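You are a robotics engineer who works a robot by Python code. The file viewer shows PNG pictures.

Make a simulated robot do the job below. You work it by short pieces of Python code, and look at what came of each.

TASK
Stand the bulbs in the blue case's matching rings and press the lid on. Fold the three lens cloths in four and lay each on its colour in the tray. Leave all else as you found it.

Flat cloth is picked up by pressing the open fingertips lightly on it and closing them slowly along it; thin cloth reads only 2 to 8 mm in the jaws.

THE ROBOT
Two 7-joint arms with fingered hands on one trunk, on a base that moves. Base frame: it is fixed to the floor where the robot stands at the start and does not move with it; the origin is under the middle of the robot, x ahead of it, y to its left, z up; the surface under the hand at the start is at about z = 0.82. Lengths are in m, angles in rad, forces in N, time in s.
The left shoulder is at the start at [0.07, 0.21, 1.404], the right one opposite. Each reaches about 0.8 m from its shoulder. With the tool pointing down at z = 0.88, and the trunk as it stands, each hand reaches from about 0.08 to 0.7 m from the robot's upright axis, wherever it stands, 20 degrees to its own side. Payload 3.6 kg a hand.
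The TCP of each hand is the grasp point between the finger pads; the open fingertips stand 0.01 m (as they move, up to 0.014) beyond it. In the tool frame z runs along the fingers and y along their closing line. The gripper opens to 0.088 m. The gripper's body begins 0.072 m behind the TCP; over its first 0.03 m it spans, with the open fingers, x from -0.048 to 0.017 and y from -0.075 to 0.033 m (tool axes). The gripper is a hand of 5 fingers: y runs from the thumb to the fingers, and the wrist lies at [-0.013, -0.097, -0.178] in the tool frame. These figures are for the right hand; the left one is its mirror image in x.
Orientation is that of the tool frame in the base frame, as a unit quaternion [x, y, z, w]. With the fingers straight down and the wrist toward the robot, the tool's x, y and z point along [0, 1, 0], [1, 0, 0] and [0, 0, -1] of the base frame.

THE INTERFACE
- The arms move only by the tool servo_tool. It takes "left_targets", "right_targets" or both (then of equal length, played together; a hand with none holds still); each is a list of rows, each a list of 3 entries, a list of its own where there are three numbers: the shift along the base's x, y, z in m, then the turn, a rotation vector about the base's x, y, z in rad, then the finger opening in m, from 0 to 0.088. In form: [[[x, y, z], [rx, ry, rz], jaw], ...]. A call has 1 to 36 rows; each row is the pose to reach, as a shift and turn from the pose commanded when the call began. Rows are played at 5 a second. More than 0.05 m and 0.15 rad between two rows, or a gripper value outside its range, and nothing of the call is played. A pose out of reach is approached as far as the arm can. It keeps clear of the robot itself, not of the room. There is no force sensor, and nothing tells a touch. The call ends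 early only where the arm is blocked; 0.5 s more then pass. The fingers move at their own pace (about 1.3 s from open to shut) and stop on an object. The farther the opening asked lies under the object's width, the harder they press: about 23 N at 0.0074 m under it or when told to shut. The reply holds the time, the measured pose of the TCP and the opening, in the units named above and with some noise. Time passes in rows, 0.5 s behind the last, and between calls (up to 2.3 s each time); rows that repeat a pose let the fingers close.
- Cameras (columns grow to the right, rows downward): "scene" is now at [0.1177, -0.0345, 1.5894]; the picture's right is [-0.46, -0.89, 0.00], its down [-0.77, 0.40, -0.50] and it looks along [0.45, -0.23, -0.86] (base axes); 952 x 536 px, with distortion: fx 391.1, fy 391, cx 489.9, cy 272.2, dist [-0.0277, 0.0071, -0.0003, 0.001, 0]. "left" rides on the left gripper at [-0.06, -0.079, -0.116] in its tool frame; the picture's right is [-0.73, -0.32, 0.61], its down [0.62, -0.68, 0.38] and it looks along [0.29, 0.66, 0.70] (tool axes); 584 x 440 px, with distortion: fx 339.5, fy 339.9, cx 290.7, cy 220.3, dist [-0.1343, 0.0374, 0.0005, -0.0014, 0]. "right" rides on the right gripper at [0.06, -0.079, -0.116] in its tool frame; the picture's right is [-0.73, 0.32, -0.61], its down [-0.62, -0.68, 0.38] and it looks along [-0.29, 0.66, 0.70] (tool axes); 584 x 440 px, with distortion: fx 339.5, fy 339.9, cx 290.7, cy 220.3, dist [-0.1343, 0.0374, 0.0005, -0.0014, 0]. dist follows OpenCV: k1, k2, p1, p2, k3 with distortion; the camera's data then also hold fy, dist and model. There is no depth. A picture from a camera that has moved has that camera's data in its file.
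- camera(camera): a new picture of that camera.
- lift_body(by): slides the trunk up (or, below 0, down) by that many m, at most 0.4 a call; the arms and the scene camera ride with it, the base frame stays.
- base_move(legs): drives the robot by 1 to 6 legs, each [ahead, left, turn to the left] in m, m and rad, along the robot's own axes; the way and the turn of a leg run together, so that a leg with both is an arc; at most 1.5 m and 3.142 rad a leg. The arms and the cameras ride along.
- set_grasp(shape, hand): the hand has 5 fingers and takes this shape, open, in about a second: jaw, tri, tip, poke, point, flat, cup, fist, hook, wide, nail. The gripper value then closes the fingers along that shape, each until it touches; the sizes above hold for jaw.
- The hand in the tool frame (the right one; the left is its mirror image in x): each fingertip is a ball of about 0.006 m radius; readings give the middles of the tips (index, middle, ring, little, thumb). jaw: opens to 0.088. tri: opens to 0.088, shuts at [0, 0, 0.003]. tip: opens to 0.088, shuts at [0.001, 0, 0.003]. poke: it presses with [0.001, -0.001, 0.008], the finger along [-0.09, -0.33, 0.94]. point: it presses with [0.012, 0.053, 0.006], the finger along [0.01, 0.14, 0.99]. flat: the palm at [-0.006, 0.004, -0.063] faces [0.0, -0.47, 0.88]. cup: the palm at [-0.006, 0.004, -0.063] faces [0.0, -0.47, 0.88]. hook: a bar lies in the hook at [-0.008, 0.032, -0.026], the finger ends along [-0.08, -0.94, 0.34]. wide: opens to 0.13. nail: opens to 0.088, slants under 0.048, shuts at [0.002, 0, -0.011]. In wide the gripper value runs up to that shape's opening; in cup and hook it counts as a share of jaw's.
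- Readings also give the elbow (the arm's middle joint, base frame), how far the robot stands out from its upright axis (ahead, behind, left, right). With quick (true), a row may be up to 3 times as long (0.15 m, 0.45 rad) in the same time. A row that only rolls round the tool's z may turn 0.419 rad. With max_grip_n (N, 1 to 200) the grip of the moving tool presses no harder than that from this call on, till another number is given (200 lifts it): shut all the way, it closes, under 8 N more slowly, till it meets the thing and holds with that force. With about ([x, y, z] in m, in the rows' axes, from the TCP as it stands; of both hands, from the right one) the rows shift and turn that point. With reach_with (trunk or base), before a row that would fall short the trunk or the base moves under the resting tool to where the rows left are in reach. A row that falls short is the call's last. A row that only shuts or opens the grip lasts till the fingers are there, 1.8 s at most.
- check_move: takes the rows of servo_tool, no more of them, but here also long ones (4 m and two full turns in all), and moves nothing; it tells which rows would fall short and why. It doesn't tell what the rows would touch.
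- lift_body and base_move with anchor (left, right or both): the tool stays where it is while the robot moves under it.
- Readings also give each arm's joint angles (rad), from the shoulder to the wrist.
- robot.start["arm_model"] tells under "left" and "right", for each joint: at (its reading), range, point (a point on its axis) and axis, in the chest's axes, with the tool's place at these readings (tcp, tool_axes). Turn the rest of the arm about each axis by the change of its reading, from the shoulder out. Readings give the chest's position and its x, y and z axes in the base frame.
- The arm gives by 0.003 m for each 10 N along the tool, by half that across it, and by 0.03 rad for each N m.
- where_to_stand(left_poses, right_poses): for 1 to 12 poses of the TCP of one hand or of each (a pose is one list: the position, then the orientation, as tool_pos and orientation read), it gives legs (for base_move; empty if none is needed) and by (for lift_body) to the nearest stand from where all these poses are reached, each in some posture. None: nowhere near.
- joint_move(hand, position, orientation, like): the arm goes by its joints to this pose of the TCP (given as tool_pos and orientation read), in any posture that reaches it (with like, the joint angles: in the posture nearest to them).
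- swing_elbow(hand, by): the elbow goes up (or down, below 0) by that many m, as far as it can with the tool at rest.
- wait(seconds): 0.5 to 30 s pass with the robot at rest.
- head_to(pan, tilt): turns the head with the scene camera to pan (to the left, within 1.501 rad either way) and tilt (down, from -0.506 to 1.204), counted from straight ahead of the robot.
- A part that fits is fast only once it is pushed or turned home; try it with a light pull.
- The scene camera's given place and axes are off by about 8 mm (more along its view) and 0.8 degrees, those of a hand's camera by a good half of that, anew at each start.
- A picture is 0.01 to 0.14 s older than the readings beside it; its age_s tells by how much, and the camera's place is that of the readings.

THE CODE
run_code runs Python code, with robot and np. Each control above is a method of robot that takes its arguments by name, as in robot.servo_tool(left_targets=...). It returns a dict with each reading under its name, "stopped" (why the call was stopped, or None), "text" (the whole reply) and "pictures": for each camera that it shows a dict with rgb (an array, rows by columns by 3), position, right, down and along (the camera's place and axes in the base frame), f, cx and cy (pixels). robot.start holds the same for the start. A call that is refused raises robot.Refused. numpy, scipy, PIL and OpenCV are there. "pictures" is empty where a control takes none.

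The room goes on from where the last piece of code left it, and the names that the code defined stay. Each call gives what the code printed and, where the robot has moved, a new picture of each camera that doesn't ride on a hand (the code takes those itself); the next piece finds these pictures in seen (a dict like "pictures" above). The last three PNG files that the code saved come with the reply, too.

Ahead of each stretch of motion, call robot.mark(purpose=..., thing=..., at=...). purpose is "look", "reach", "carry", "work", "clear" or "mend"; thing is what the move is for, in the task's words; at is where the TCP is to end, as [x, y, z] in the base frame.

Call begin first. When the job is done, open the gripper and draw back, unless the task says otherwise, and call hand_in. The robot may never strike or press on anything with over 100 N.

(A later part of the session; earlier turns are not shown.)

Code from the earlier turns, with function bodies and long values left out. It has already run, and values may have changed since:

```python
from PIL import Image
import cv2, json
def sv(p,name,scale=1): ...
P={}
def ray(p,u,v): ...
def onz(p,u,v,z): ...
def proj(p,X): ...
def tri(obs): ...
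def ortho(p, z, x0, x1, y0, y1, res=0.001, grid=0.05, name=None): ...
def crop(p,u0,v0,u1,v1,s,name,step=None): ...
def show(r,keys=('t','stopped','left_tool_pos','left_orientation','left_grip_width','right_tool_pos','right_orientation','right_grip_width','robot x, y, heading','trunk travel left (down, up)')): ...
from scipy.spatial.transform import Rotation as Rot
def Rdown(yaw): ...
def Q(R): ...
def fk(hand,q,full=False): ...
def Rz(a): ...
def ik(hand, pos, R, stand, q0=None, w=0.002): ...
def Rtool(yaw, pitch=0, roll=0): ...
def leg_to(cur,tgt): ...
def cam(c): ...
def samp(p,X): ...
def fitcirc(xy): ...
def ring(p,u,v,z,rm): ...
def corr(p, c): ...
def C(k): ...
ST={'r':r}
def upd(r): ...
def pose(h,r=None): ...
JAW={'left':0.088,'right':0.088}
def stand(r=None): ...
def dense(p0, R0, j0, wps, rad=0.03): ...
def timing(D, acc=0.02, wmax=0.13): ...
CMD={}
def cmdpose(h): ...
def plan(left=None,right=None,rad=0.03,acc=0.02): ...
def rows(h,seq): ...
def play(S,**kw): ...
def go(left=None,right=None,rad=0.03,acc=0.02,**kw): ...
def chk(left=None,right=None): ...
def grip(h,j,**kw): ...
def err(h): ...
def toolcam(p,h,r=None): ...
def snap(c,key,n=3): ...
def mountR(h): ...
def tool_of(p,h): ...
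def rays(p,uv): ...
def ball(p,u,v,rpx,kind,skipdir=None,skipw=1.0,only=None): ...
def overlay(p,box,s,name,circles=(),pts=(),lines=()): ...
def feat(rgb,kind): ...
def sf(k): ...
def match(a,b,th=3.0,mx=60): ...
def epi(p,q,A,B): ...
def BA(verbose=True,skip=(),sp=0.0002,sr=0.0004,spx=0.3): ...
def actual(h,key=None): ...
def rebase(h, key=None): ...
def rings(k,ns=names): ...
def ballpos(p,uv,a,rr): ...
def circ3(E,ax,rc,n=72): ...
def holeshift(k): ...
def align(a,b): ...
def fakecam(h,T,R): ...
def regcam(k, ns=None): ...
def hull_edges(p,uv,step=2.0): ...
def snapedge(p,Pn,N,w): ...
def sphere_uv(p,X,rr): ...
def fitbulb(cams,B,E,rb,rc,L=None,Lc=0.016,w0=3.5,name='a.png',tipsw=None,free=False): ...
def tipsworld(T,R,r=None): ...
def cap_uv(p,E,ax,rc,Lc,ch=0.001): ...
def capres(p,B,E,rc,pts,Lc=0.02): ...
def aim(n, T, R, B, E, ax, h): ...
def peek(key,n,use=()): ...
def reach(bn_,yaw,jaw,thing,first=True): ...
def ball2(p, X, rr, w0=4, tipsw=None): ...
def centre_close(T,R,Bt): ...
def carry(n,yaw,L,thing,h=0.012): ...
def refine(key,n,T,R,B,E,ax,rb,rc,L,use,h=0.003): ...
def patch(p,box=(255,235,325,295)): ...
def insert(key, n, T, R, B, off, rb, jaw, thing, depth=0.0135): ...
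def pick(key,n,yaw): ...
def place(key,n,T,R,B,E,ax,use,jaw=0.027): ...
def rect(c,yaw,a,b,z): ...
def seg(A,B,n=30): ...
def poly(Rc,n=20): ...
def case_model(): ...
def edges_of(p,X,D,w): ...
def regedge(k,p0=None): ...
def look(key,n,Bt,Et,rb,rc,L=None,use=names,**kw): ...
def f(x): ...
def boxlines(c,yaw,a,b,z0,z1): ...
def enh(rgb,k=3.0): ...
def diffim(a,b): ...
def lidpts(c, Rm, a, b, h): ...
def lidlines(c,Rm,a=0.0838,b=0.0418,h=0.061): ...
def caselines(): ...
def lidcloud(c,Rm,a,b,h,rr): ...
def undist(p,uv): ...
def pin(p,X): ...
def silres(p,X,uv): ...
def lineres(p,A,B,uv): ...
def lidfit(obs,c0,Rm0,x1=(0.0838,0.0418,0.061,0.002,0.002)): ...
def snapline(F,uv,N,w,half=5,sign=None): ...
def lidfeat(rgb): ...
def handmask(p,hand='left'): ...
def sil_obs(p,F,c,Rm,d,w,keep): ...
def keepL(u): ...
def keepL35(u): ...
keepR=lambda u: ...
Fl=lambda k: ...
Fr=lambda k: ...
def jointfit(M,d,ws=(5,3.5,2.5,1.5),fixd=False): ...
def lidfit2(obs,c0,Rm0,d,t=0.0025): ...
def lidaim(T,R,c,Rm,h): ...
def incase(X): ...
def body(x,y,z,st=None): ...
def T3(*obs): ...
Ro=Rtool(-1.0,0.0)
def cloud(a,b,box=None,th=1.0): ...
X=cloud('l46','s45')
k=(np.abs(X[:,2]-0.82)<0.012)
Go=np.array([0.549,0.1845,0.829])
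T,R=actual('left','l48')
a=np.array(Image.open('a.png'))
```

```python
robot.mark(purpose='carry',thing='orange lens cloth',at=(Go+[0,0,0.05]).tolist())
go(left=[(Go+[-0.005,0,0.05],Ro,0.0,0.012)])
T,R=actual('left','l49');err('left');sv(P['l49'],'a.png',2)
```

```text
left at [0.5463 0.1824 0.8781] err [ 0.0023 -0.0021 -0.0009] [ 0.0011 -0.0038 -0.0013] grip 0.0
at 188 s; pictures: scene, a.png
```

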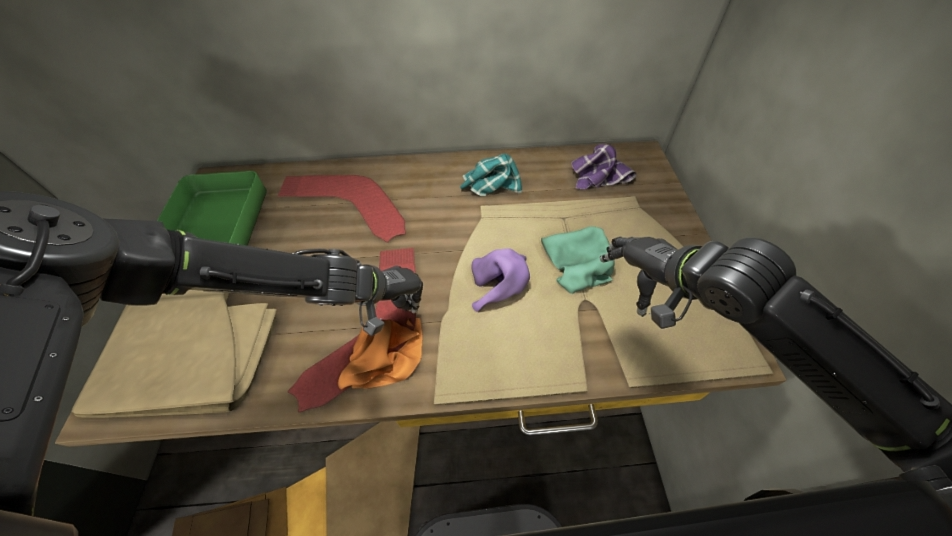

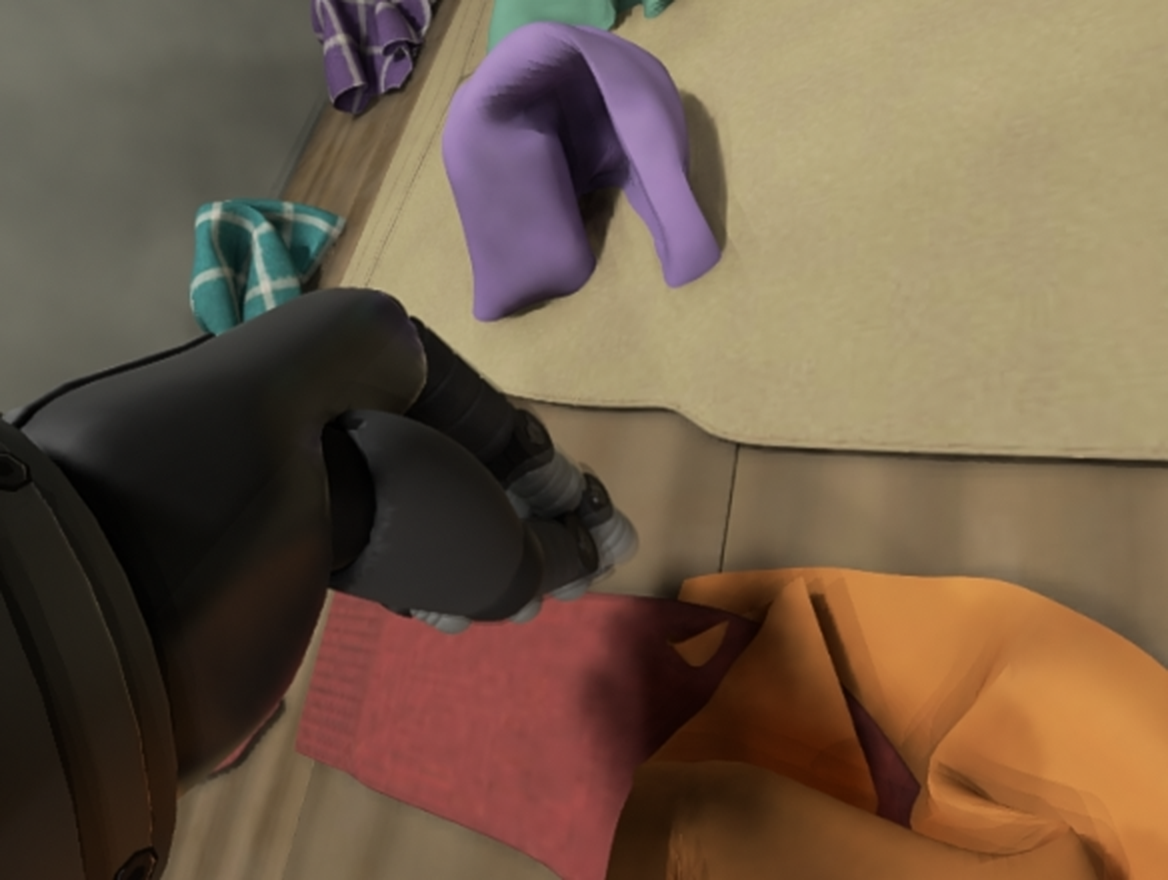

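```python
snap('scene','s49',1)
crop(P['s49'],325,295,445,400,9,'a.png');crop(np.clip(P['l49']['rgb']*1.6,0,255).astype(np.uint8),300,260,584,440,5,'b.png');crop(np.clip(P['l48']['rgb']*1.6,0,255).astype(np.uint8),230,230,584,440,4,'c.png')
a=cam('left');b=cam('left');print(np.abs(a['rgb'].astype(float)-b['rgb']).mean(),np.abs(a['rgb'][200:300,260:330].astype(float)-b['rgb'][200:300,260:330]).mean(),a['age_s'],b['age_s'])
```

```text
7.263120070568701 8.564238095238096 0.032 0.055
at 191 s; pictures: a.png, b.png, c.png
```

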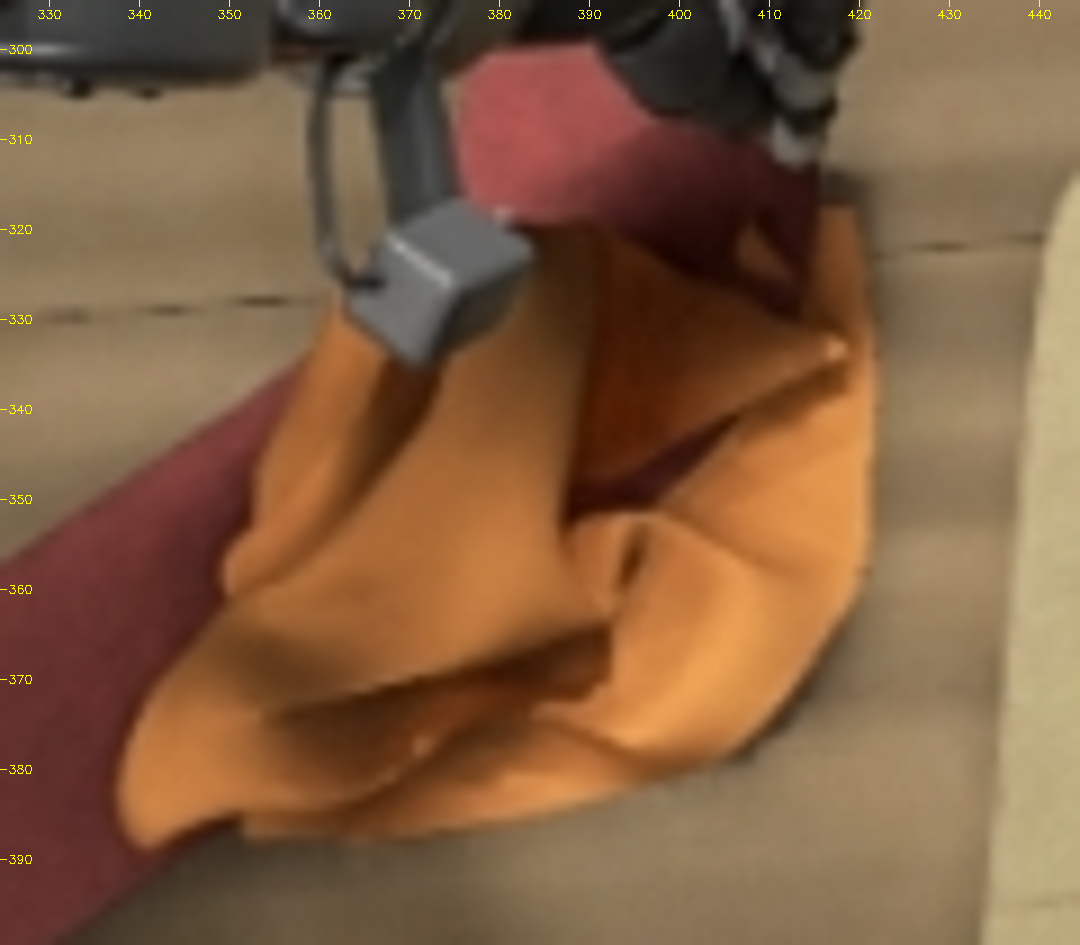

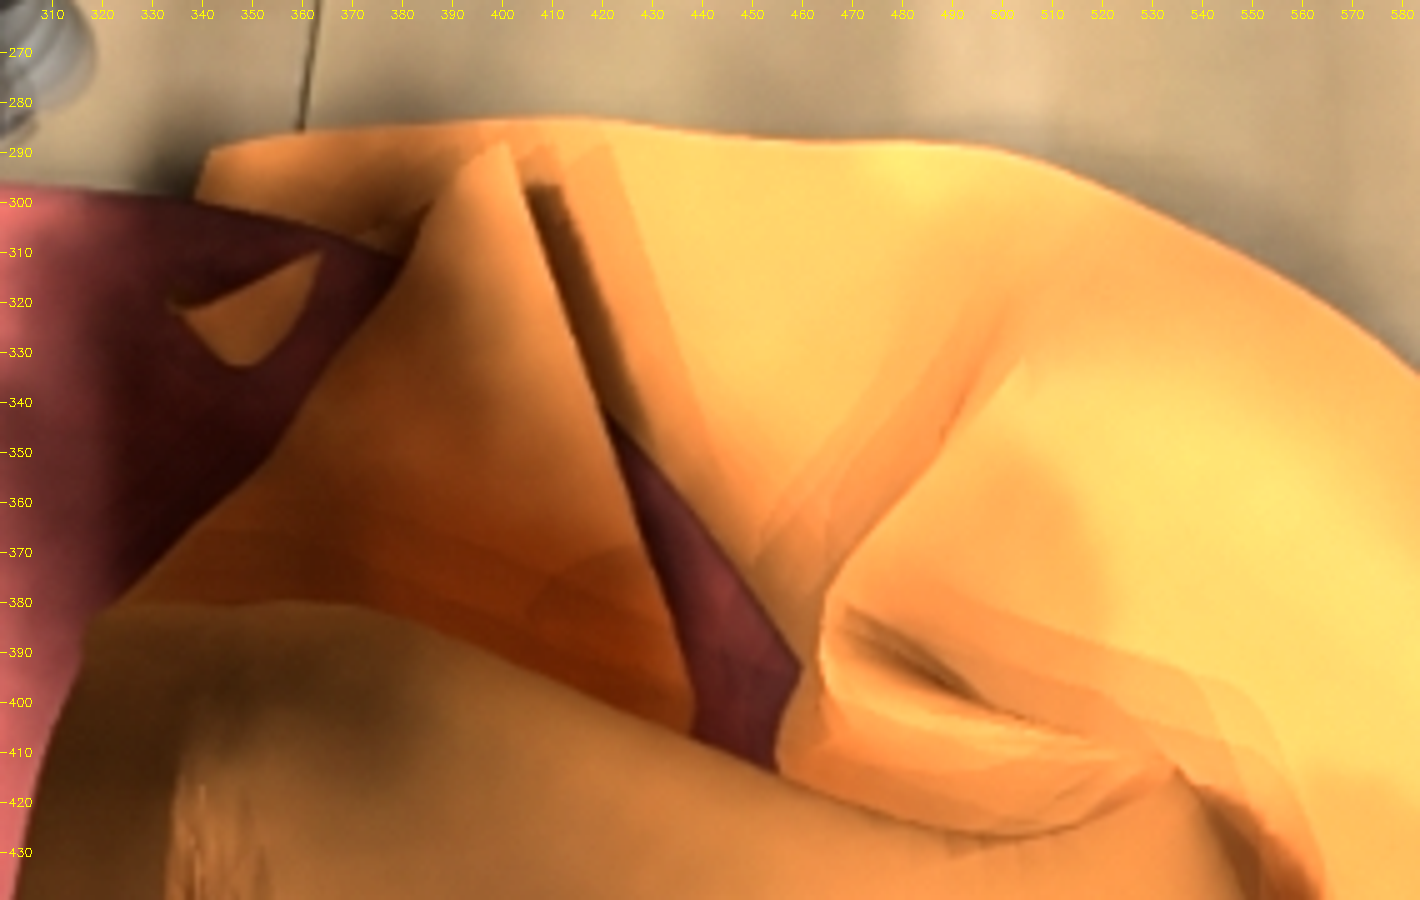

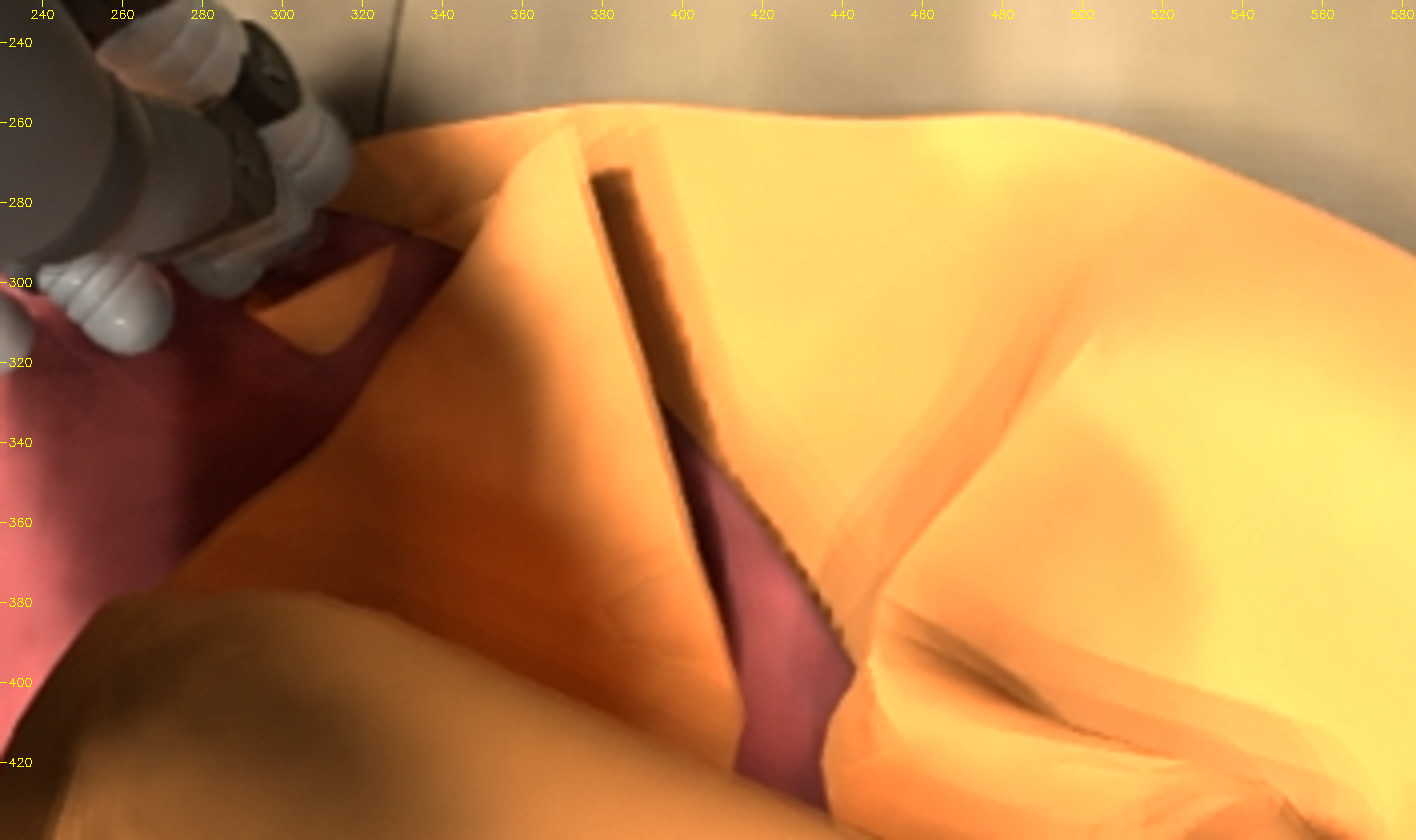

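```python
def snap(c,key,n=1):
    p=dict(cam(c));p['r']={k:v for k,v in ST['r'].items() if k not in('pictures','text')};P[key]=p;return p
print(T3(('l49',341,290),('s49',419,317)),T3(('l49',400.5,288),('l48',372,261),('s49',418,333)),T3(('l49',333,320),('l48',290,305)),T3(('l49',365,309),('l48',329,290)),T3(('l49',349,333),('l48',310,318)))
q=C('l49');q['rgb']=np.clip(q['rgb']*1.6,0,255).astype(np.uint8)
ortho(q,0.823,0.47,0.60,0.14,0.27,0.00015,0.01,'a.png')
```

```text
(array([0.5565, 0.1751, 0.8206]), np.float64(0.7)) (array([0.5128, 0.1789, 0.8335]), np.float64(5.2)) (array([0.5618, 0.1929, 0.8176]), np.float64(0.2)) (array([0.5428, 0.1851, 0.813 ]), np.float64(0.9)) (array([0.5531, 0.1989, 0.812 ]), np.float64(1.7))
at 191 s; pictures: a.png
```

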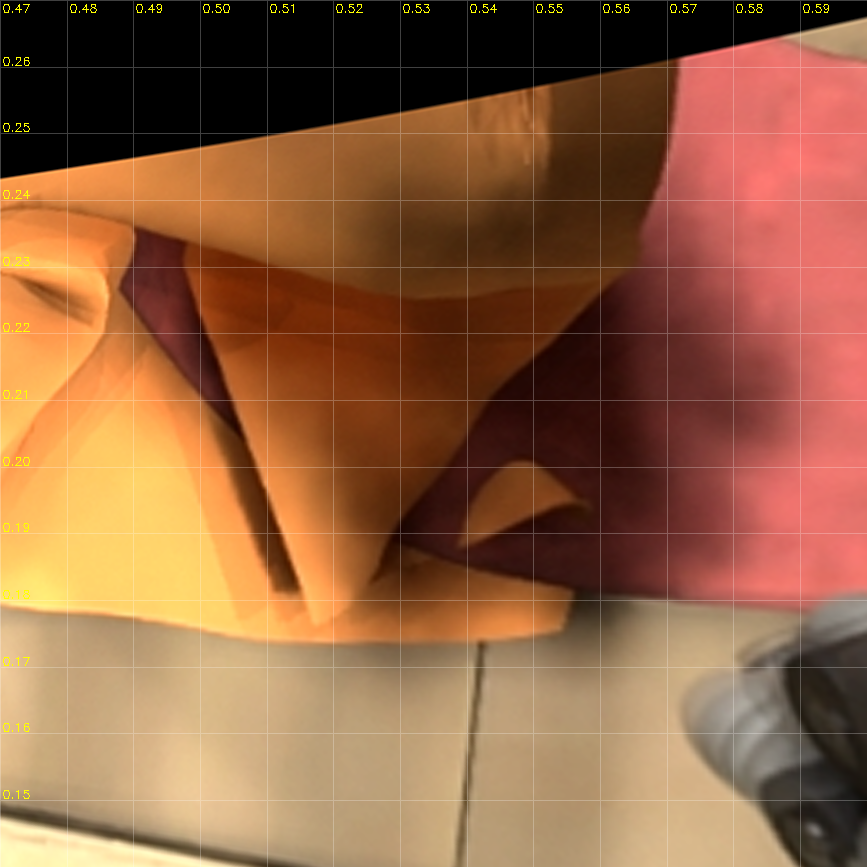

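```python
Ro=Rtool(-0.2,0.0);Go=np.array([0.518,0.193,0.8335])
robot.mark(purpose='mend',thing='orange lens cloth',at=Go.tolist())
upd(robot.set_grasp(shape='tri',hand='left'));JAW['left']=0.088
T,R=actual('left');CMD['left']=(T,R)
go(left=[(Go+[0,0,0.035],Ro,0.046,0.025),(Go,Ro,0.044,0.01)],rad=0.015)
T,R=actual('left','l50');err('left');print(T-Go)
play({'left':[(Go,Ro,j) for j in (0.034,0.024,0.014,0.005,0.0,0.0)]})
T,R=actual('left','l51');err('left');print(T-Go,ST['r']['left_fingertips'])
def pair(k1,k2,box=(200,180,450,400),s=3,name='a.png',gain=1.3):
    o=[]
    for k in (k1,k2): crop(np.clip(P[k]['rgb']*gain,0,255).astype(np.uint8),*box,s,name);o.append(np.array(Image.open(name)))
    Image.fromarray(np.hstack(o)).save(name)
pair('l50','l51')
```

```text
left at [0.5162 0.1921 0.8328] err [-0.0018 -0.0009 -0.0007] [ 0.0003  0.0028 -0.0082] grip 0.0443
[-0.0012 -0.0004 -0.0001]
left at [0.5162 0.1923 0.8329] err [-0.0018 -0.0007 -0.0006] [ 0.0003  0.0028 -0.0082] grip 0.0061
[-0.001  -0.0002 -0.    ] [[-0.0083, 0.008, 0.0031], [0.0079, 0.0073, 0.0007], [0.0208, -0.0051, -0.0548], [0.0317, -0.0052, -0.0587], [-0.0023, -0.003, -0.0003]]
at 200 s; pictures: scene, a.png
```

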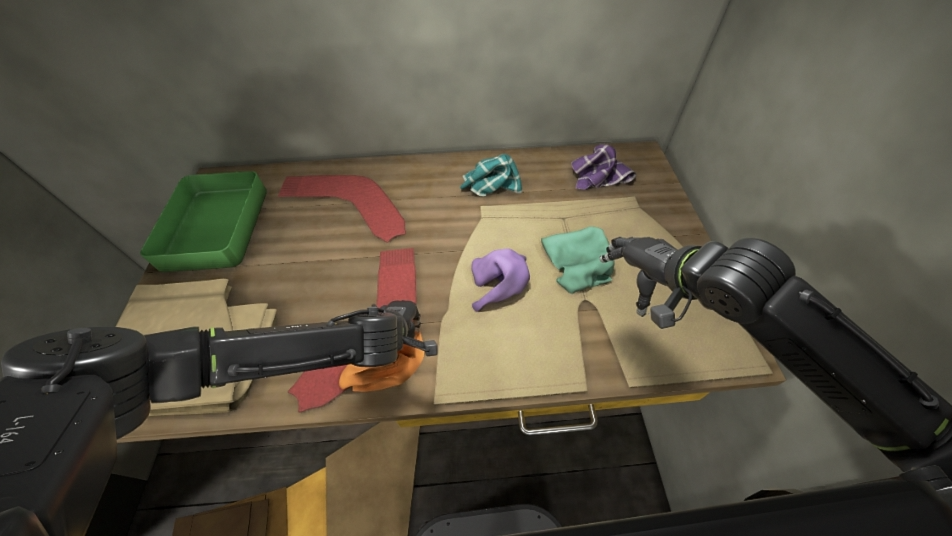

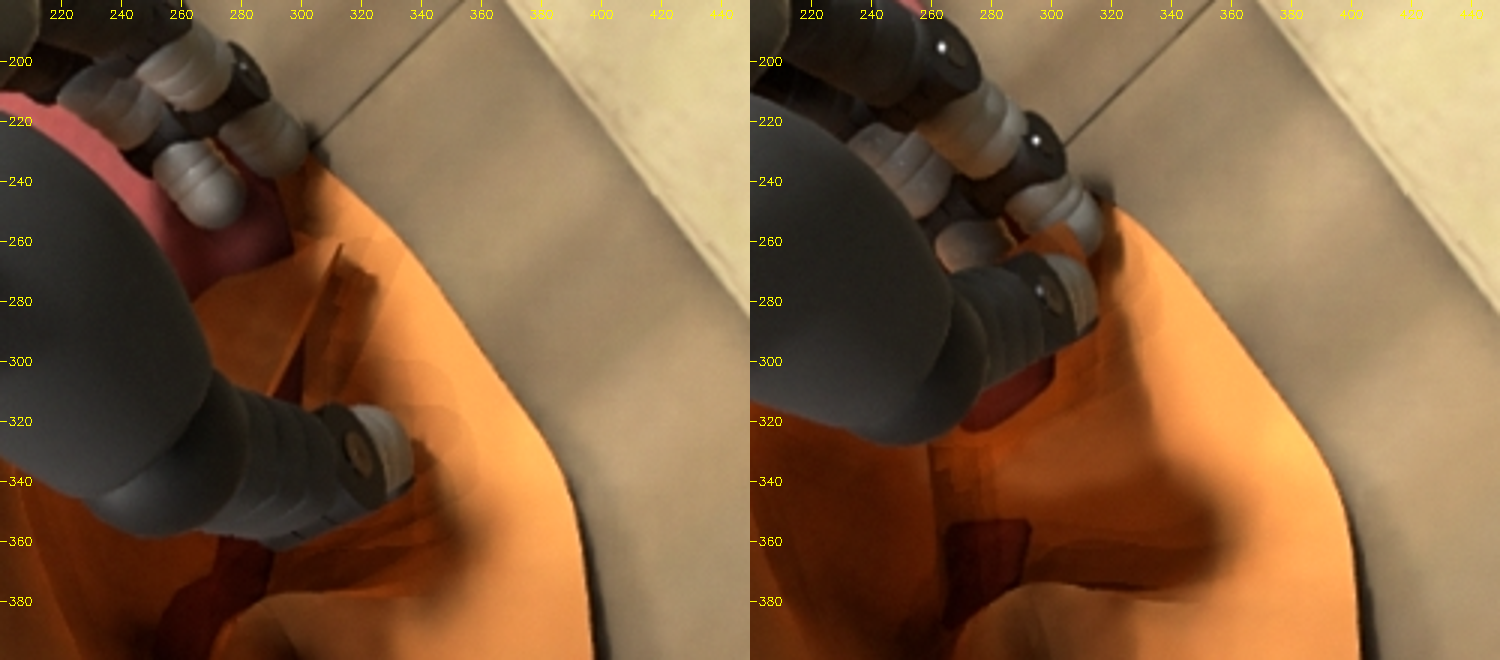

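```python
Hh=np.array([0.50,0.15,1.20]);Rh=Rtool(-1.0,0.7)
print(ik('left',Hh,Rh,stand(),ST['r']['left_joint angles']))
robot.mark(purpose='carry',thing='orange lens cloth',at=Hh.tolist())
go(left=[(Go+[0,0.003,0.03],Ro,0.0,0.012),(Go+[-0.01,0.03,0.13],Ro,0.0,0.03),(Go+[-0.015,0.02,0.28],Rtool(-0.7,0.45),0.0,0.035),(Hh,Rh,0.0,0.03)],rad=0.05,acc=0.01)
err('left');snap('left','l52');snap('right','r52');snap('scene','s52')
sv(np.hstack([P['l52']['rgb'],P['r52']['rgb']]),'a.png')
```

```text
(array([ 0.8165,  1.0159, -0.9093,  2.2939,  0.8739, -0.4984,  0.4078]), np.float64(1.836359433041253e-05), array([0.2784, 0.5707, 1.2141]))
left at [0.4978 0.1499 1.1999] err [-0.0022 -0.0001 -0.0001] [ 0.0048 -0.0054 -0.0096] grip 0.0029
at 206 s; pictures: scene, a.png
```

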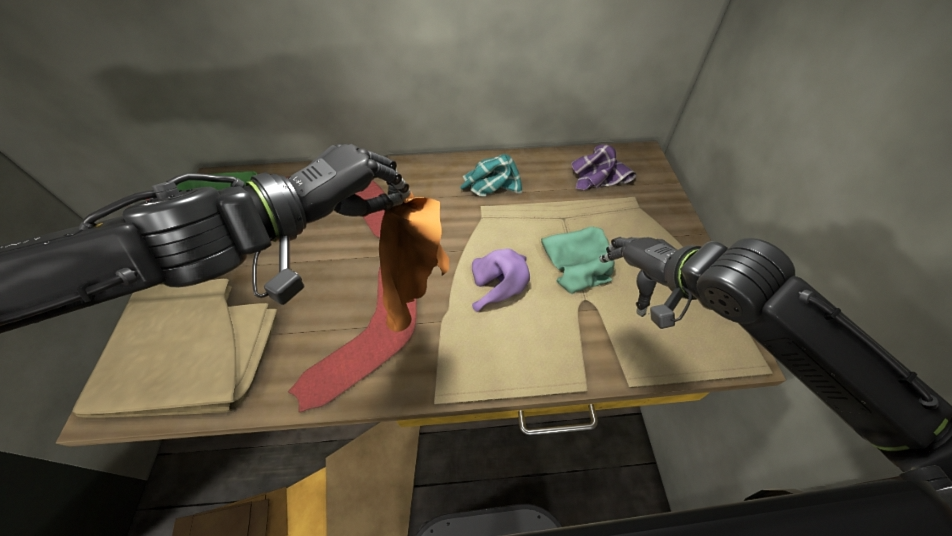

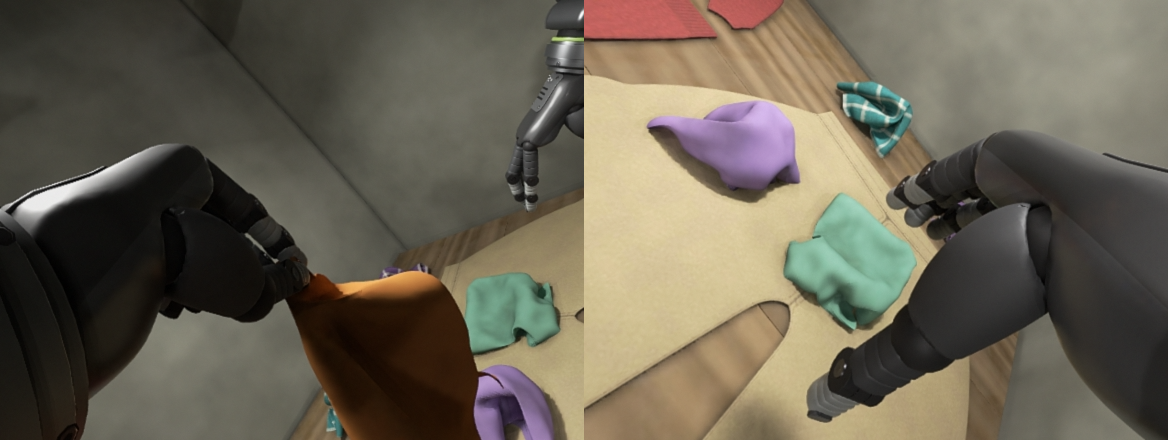

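```python
Rr=Rtool(0.9,0.9);Pr=np.array([0.45,-0.06,1.02])
fc=fakecam('right',Pr,Rr);print(proj(fc,[[0.5,0.12,z] for z in (1.2,1.1,1.0,0.9)]))
q,e,el=ik('right',Pr,Rr,stand(),ST['r']['right_joint angles']);print(q,e,el)
robot.mark(purpose='reach',thing='orange lens cloth',at=Pr.tolist())
upd(robot.set_grasp(shape='tri',hand='right'))
go(right=[(Pr,Rr,0.06)])
err('right');print(ST['r']['right_elbow'],ST['r']['stands out']);snap('left','l53');snap('right','r53');snap('scene','s53')
sv(P['r53'],'a.png',2);crop(np.clip(P['s53']['rgb']*1.4,0,255).astype(np.uint8),350,170,490,350,6,'b.png')
```

```text
[[302.61    33.343 ]
 [233.1562 109.3932]
 [159.5207 194.6541]
 [ 87.5912 282.8676]]
[ 0.1995  1.133  -0.8577  1.8938  0.2239  0.4595  0.6298] 1.7291381428516452e-06 [ 0.1079 -0.3564  1.182 ]
right at [ 0.4469 -0.0594  1.021 ] err [-0.0031  0.0006  0.001 ] [ 0.0015 -0.0034  0.0019] grip 0.0618
[0.132, -0.3741, 1.2138] [0.5, 0.267, 0.538, 0.556]
at 210 s; pictures: scene, a.png, b.png
```

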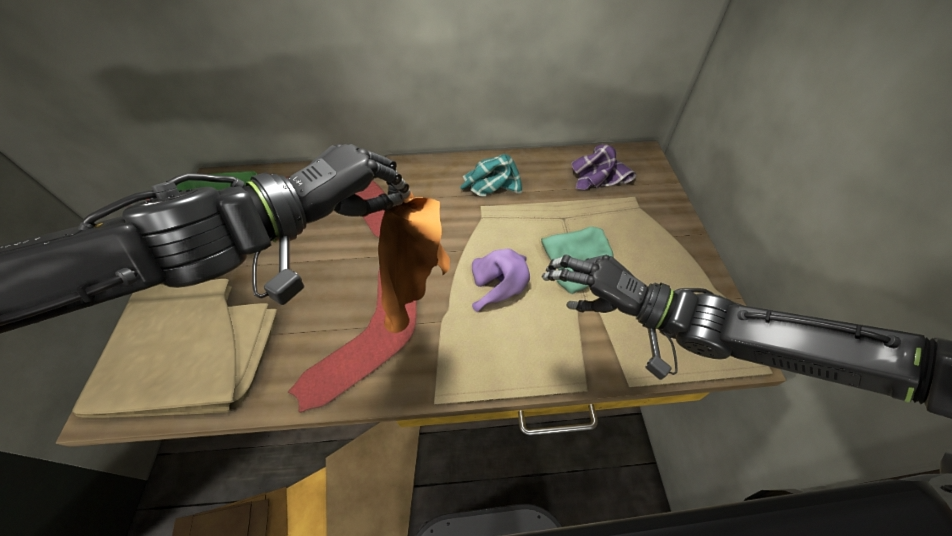

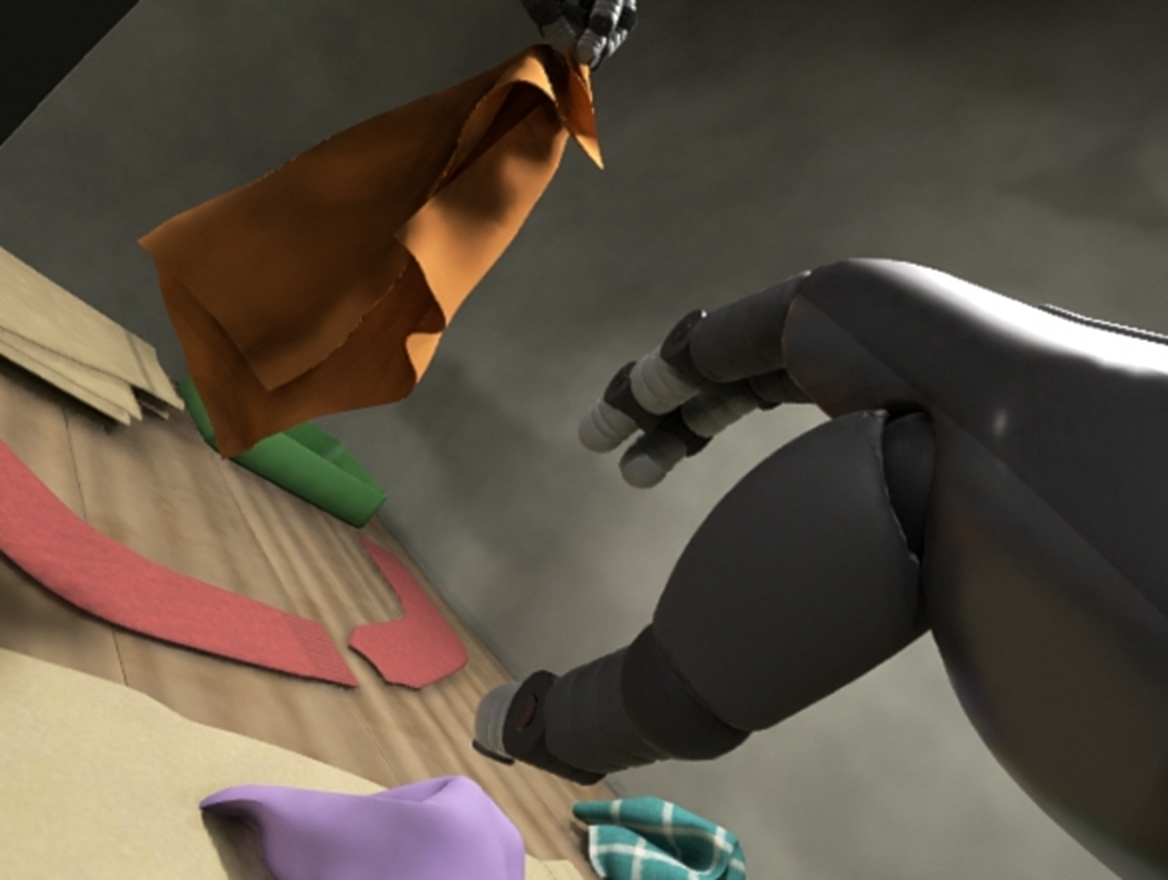

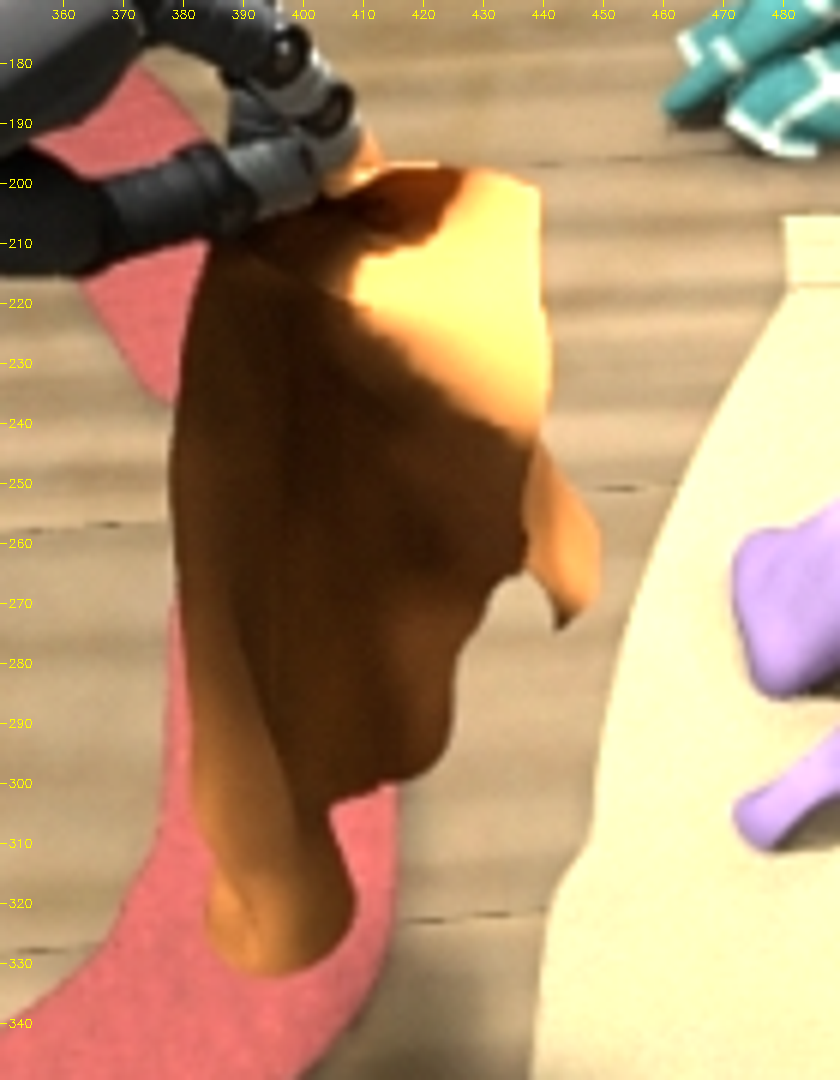

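```python
def epil(k1,uv,d0=0.1,d1=0.6):
    o,d=ray(C(k1),*uv);return o+np.linspace(d0,d1,30)[:,None]*d
def bright(k,g=1.0,gam=0.6):
    q=C(k);q['rgb']=(255*np.clip(g*q['rgb']/255.,0,1)**gam).astype(np.uint8);return q
crop(bright('r53'),50,0,330,250,5,'a.png')
overlay(bright('s53'),(350,170,490,350),6,'b.png',lines=[epil('r53',uv) for uv in [(113,229),(135,195),(70,121),(205,198),(301,84),(198,118)]])
```

```text
at 210 s; pictures: a.png, b.png
```

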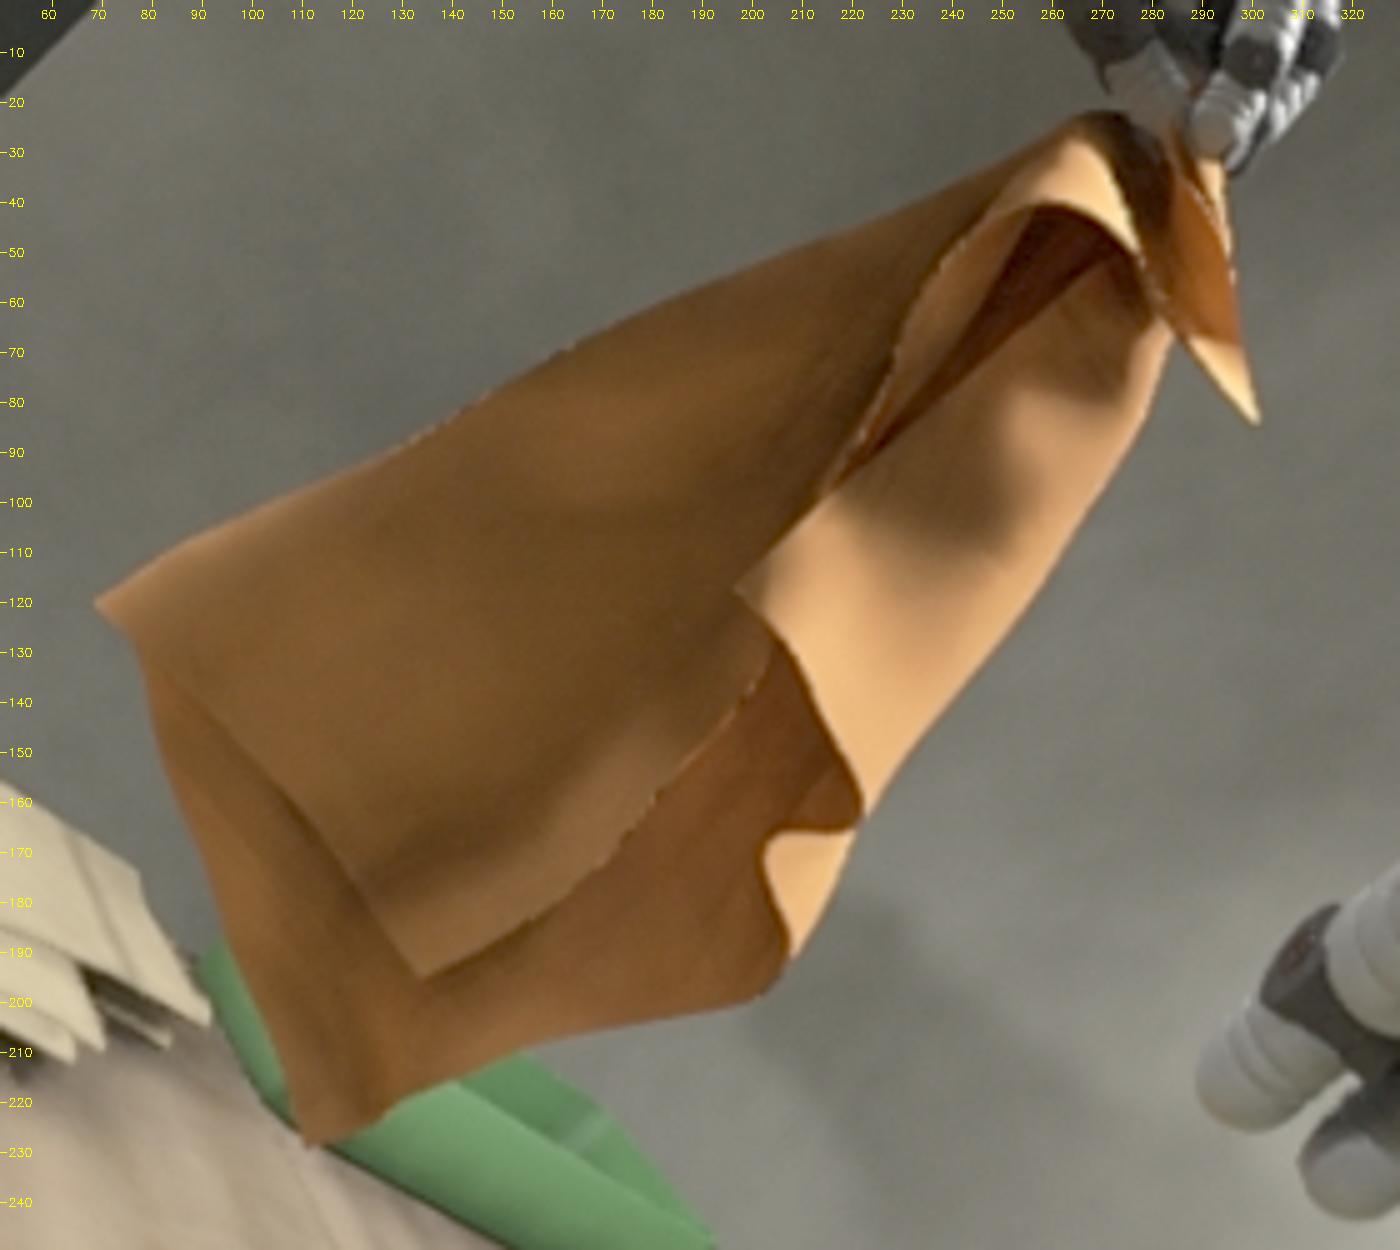

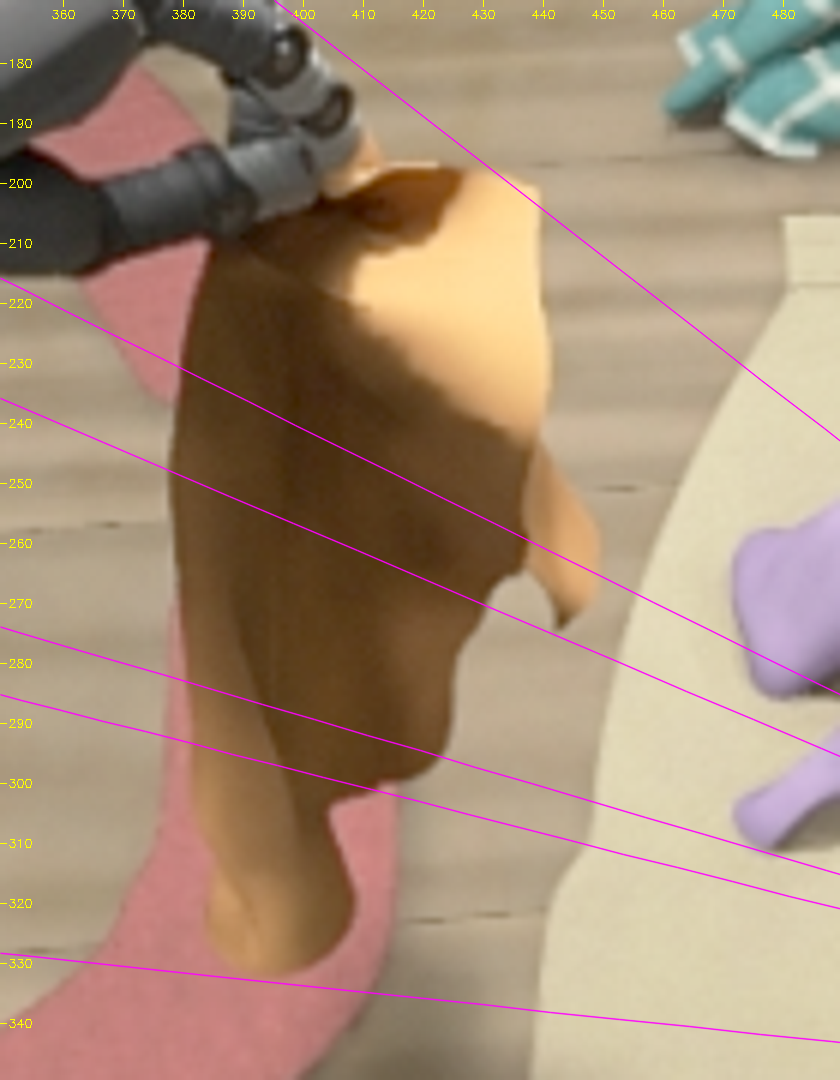

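```python
top=tool_of(P['l53'],'left')[0];print(top)
for nm,a,b in [('A',(301.5,84),(437,202)),('D',(198,118),(443,274)),('fold',(69,121),(395,331)),('B',(134.5,195),(421,296)),('B2',(134.5,195),(405,290)),('C',(111.5,229),(405,301)),('C2',(111.5,229),(390,297))]:
    X,e=T3(('r53',*a),('s53',*b));print(nm,X,e,np.linalg.norm(X-top))
sv(bright('l53'),'a.png',2)
```

```text
[0.4991 0.1503 1.2005]
A [0.5262 0.1043 1.1588] 0.2 0.06769178522698578
D [0.476  0.1123 1.0666] 1.4 0.14105716862804799
fold [0.4361 0.1957 0.9965] 2.5 0.21826821142046474
B [0.5036 0.153  0.9798] 0.6 0.22073496945609644
B2 [0.5218 0.1787 0.9759] 0.5 0.22749981130656924
C [0.5304 0.1858 0.9313] 0.6 0.27330486870601156
C2 [0.549  0.2129 0.9231] 0.3 0.288699884921083
at 210 s; pictures: a.png
```

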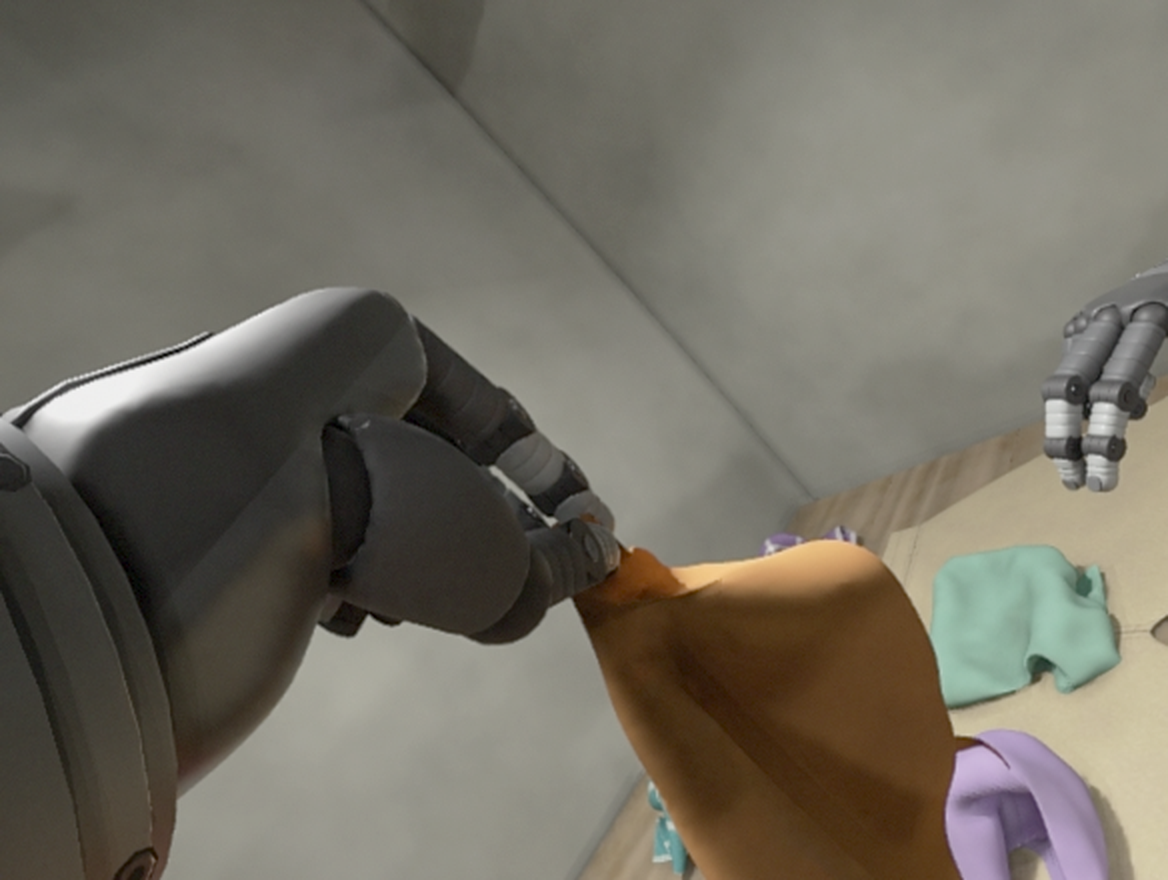

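```python
for nm,a,b in [('D',(198,118),(443,274)),('e2',(210,135),(448.5,268)),('e2b',(222,162),(449,257)),('e1',(215,98),(438,263))]:
    print(nm,T3(('r53',*a),('s53',*b)))
overlay(bright('s53'),(410,220,470,290),14,'b.png',lines=[epil('r53',uv) for uv in [(198,118),(210,135),(222,162),(215,98),(240,72)]])
def Rside(hand,yaw,roll,pitch=0.0):
    # closing line horizontal along yaw; fingers lean inward (toward the other hand) by roll
    s=1 if hand=='right' else -1
    return Rdown(yaw)@Rot.from_rotvec([0,s*roll,0]).as_matrix()@Rot.from_rotvec([-pitch,0,0]).as_matrix()
print(Rside('right',0,0.8)[:,2],Rside('left',0,0.8)[:,2])
for z in (1.05,1.2):
  for yaw in (0,0.4,0.8):
    for roll in (0.6,1.1,1.57):
        q,e,el=ik('right',[0.5,0.09,z],Rside('right',yaw,roll),stand(),ST['r']['right_joint angles']);print(z,yaw,roll,np.round(q,2),round(e,3),np.round(el,2))
```

```text
D (array([0.476 , 0.1123, 1.0666]), np.float64(1.4))
e2 (array([0.4884, 0.103 , 1.0626]), np.float64(0.9))
e2b (array([0.5145, 0.0999, 1.0539]), np.float64(1.4))
e1 (array([0.4787, 0.1168, 1.0894]), np.float64(2.0))
[ 0.      0.7174 -0.6967] [ 0.     -0.7174 -0.6967]
1.05 0 0.6 [ 1.    0.73 -1.38  2.07  0.57 -0.9   1.6 ] 0.0 [ 0.28 -0.28  1.2 ]
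1.05 0 1.1 [ 0.41  0.68 -0.82  1.96  0.89 -0.51  1.13] 0.0 [ 0.19 -0.27  1.1 ]
1.05 0 1.57 [ 0.68  0.77 -1.35  1.73  0.85  0.3   1.59] 0.0 [ 0.22 -0.29  1.14]
1.05 0.4 0.6 [ 1.01  0.73 -1.32  1.89  1.17 -0.72  0.82] 0.0 [ 0.28 -0.28  1.2 ]
1.05 0.4 1.1 [ 0.58  0.62 -0.84  1.67  1.74 -0.76  0.26] 0.0 [ 0.23 -0.26  1.12]
1.05 0.4 1.57 [ 1.06  0.67 -1.75  1.41  0.36  0.73  2.27] 0.0 [ 0.29 -0.27  1.19]
1.05 0.8 0.6 [ 1.09  0.63 -1.33  1.63  1.76 -0.85  0.06] 0.0 [ 0.3  -0.26  1.21]
1.05 0.8 1.1 [ 1.37  0.54 -1.94  1.29 -0.12  0.86  2.49] 0.0 [ 0.34 -0.24  1.26]
1.05 0.8 1.57 [ 1.11  0.42 -1.76  0.95  0.05  1.25  2.57] 0.0 [ 0.33 -0.2   1.19]
1.2 0 0.6 [ 1.65  0.77 -1.61  2.18  1.   -0.93  1.75] 0.0 [ 0.3  -0.3   1.34]
1.2 0 1.1 [ 0.87  0.83 -0.96  2.18  0.92 -0.7   1.59] 0.0 [ 0.25 -0.31  1.19]
1.2 0 1.57 [ 0.42  0.67 -0.64  2.09  1.22 -0.38  1.21] 0.0 [ 0.19 -0.27  1.1 ]
1.2 0.4 0.6 [ 1.51  0.78 -1.45  1.99  1.48 -0.81  0.96] 0.0 [ 0.3  -0.3   1.31]
1.2 0.4 1.1 [ 0.95  0.76 -0.95  1.89  1.77 -0.76  0.68] 0.0 [ 0.27 -0.29  1.2 ]
1.2 0.4 1.57 [ 1.49  0.82 -1.91  1.77  0.56  0.55  2.36] 0.0 [ 0.29 -0.31  1.3 ]
1.2 0.8 0.6 [ 1.48  0.68 -1.4   1.73  1.97 -0.95  0.24] 0.0 [ 0.32 -0.28  1.31]
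1.2 0.8 1.1 [ 1.8   0.6  -2.1   1.52  0.05  0.85  2.66] 0.0 [ 0.33 -0.26  1.37]
1.2 0.8 1.57 [ 1.51  0.6  -1.92  1.38  0.25  1.07  2.69] 0.0 [ 0.34 -0.26  1.3 ]
at 210 s; pictures: b.png
```

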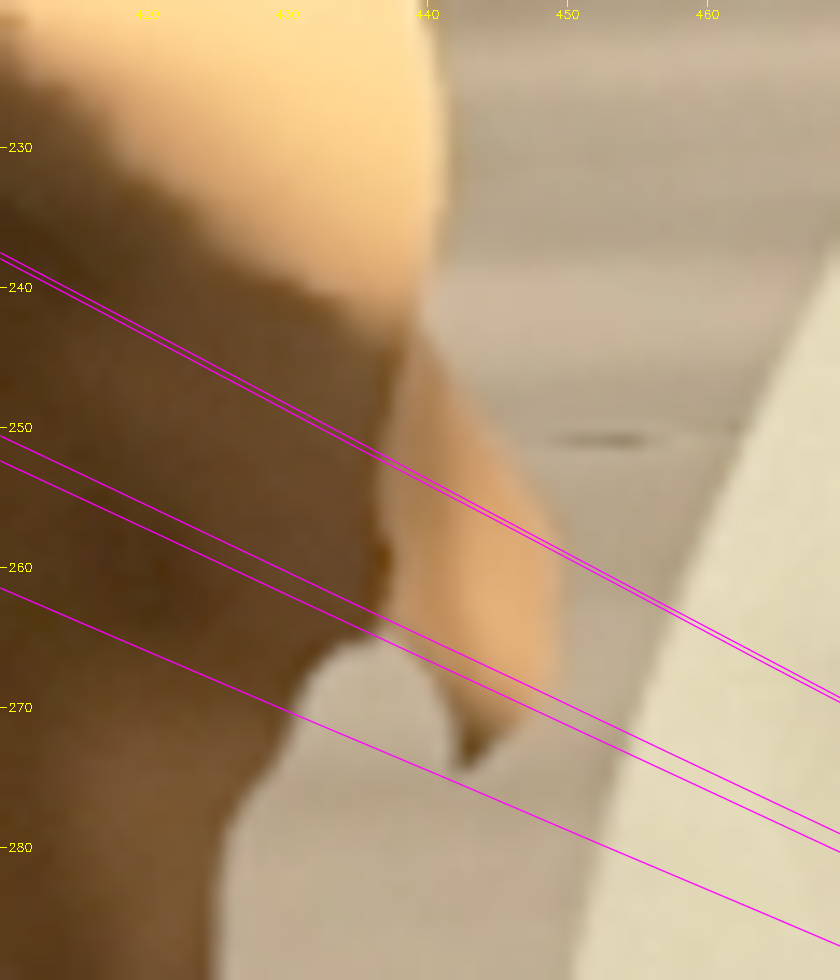

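```python
Rr=Rside('right',0.15,1.25);Pr=np.array([0.525,0.025,1.16])
print(chk(right=[(Pr,Rr)])[:40]);fc=fakecam('right',Pr,Rr);print(proj(fc,[[0.526,0.104,1.159],[0.476,0.112,1.067],[0.53,0.186,0.93]]))
robot.mark(purpose='reach',thing='orange lens cloth',at=Pr.tolist())
go(right=[(Pr+[-0.01,-0.05,-0.01],Rr,0.045),(Pr,Rr,0.04,0.02)])
err('right');print(ST['r']['right_elbow'],ST['r']['stands out']);snap('left','l54');snap('right','r54');snap('scene','s54')
sv(bright('r54'),'a.png',2);sv(bright('l54'),'b.png',2)
```

```text
every row is in reach
right fingertips a
[[191.5591 275.7347]
 [229.6112 413.991 ]
 [285.2782 396.002 ]]
right at [0.522  0.0247 1.1611] err [-0.003  -0.0003  0.0011] [-0.0023 -0.0017 -0.0028] grip 0.0401
[0.2523, -0.3433, 1.3259] [0.566, 0.267, 0.538, 0.523]
at 214 s; pictures: scene, a.png, b.png
```

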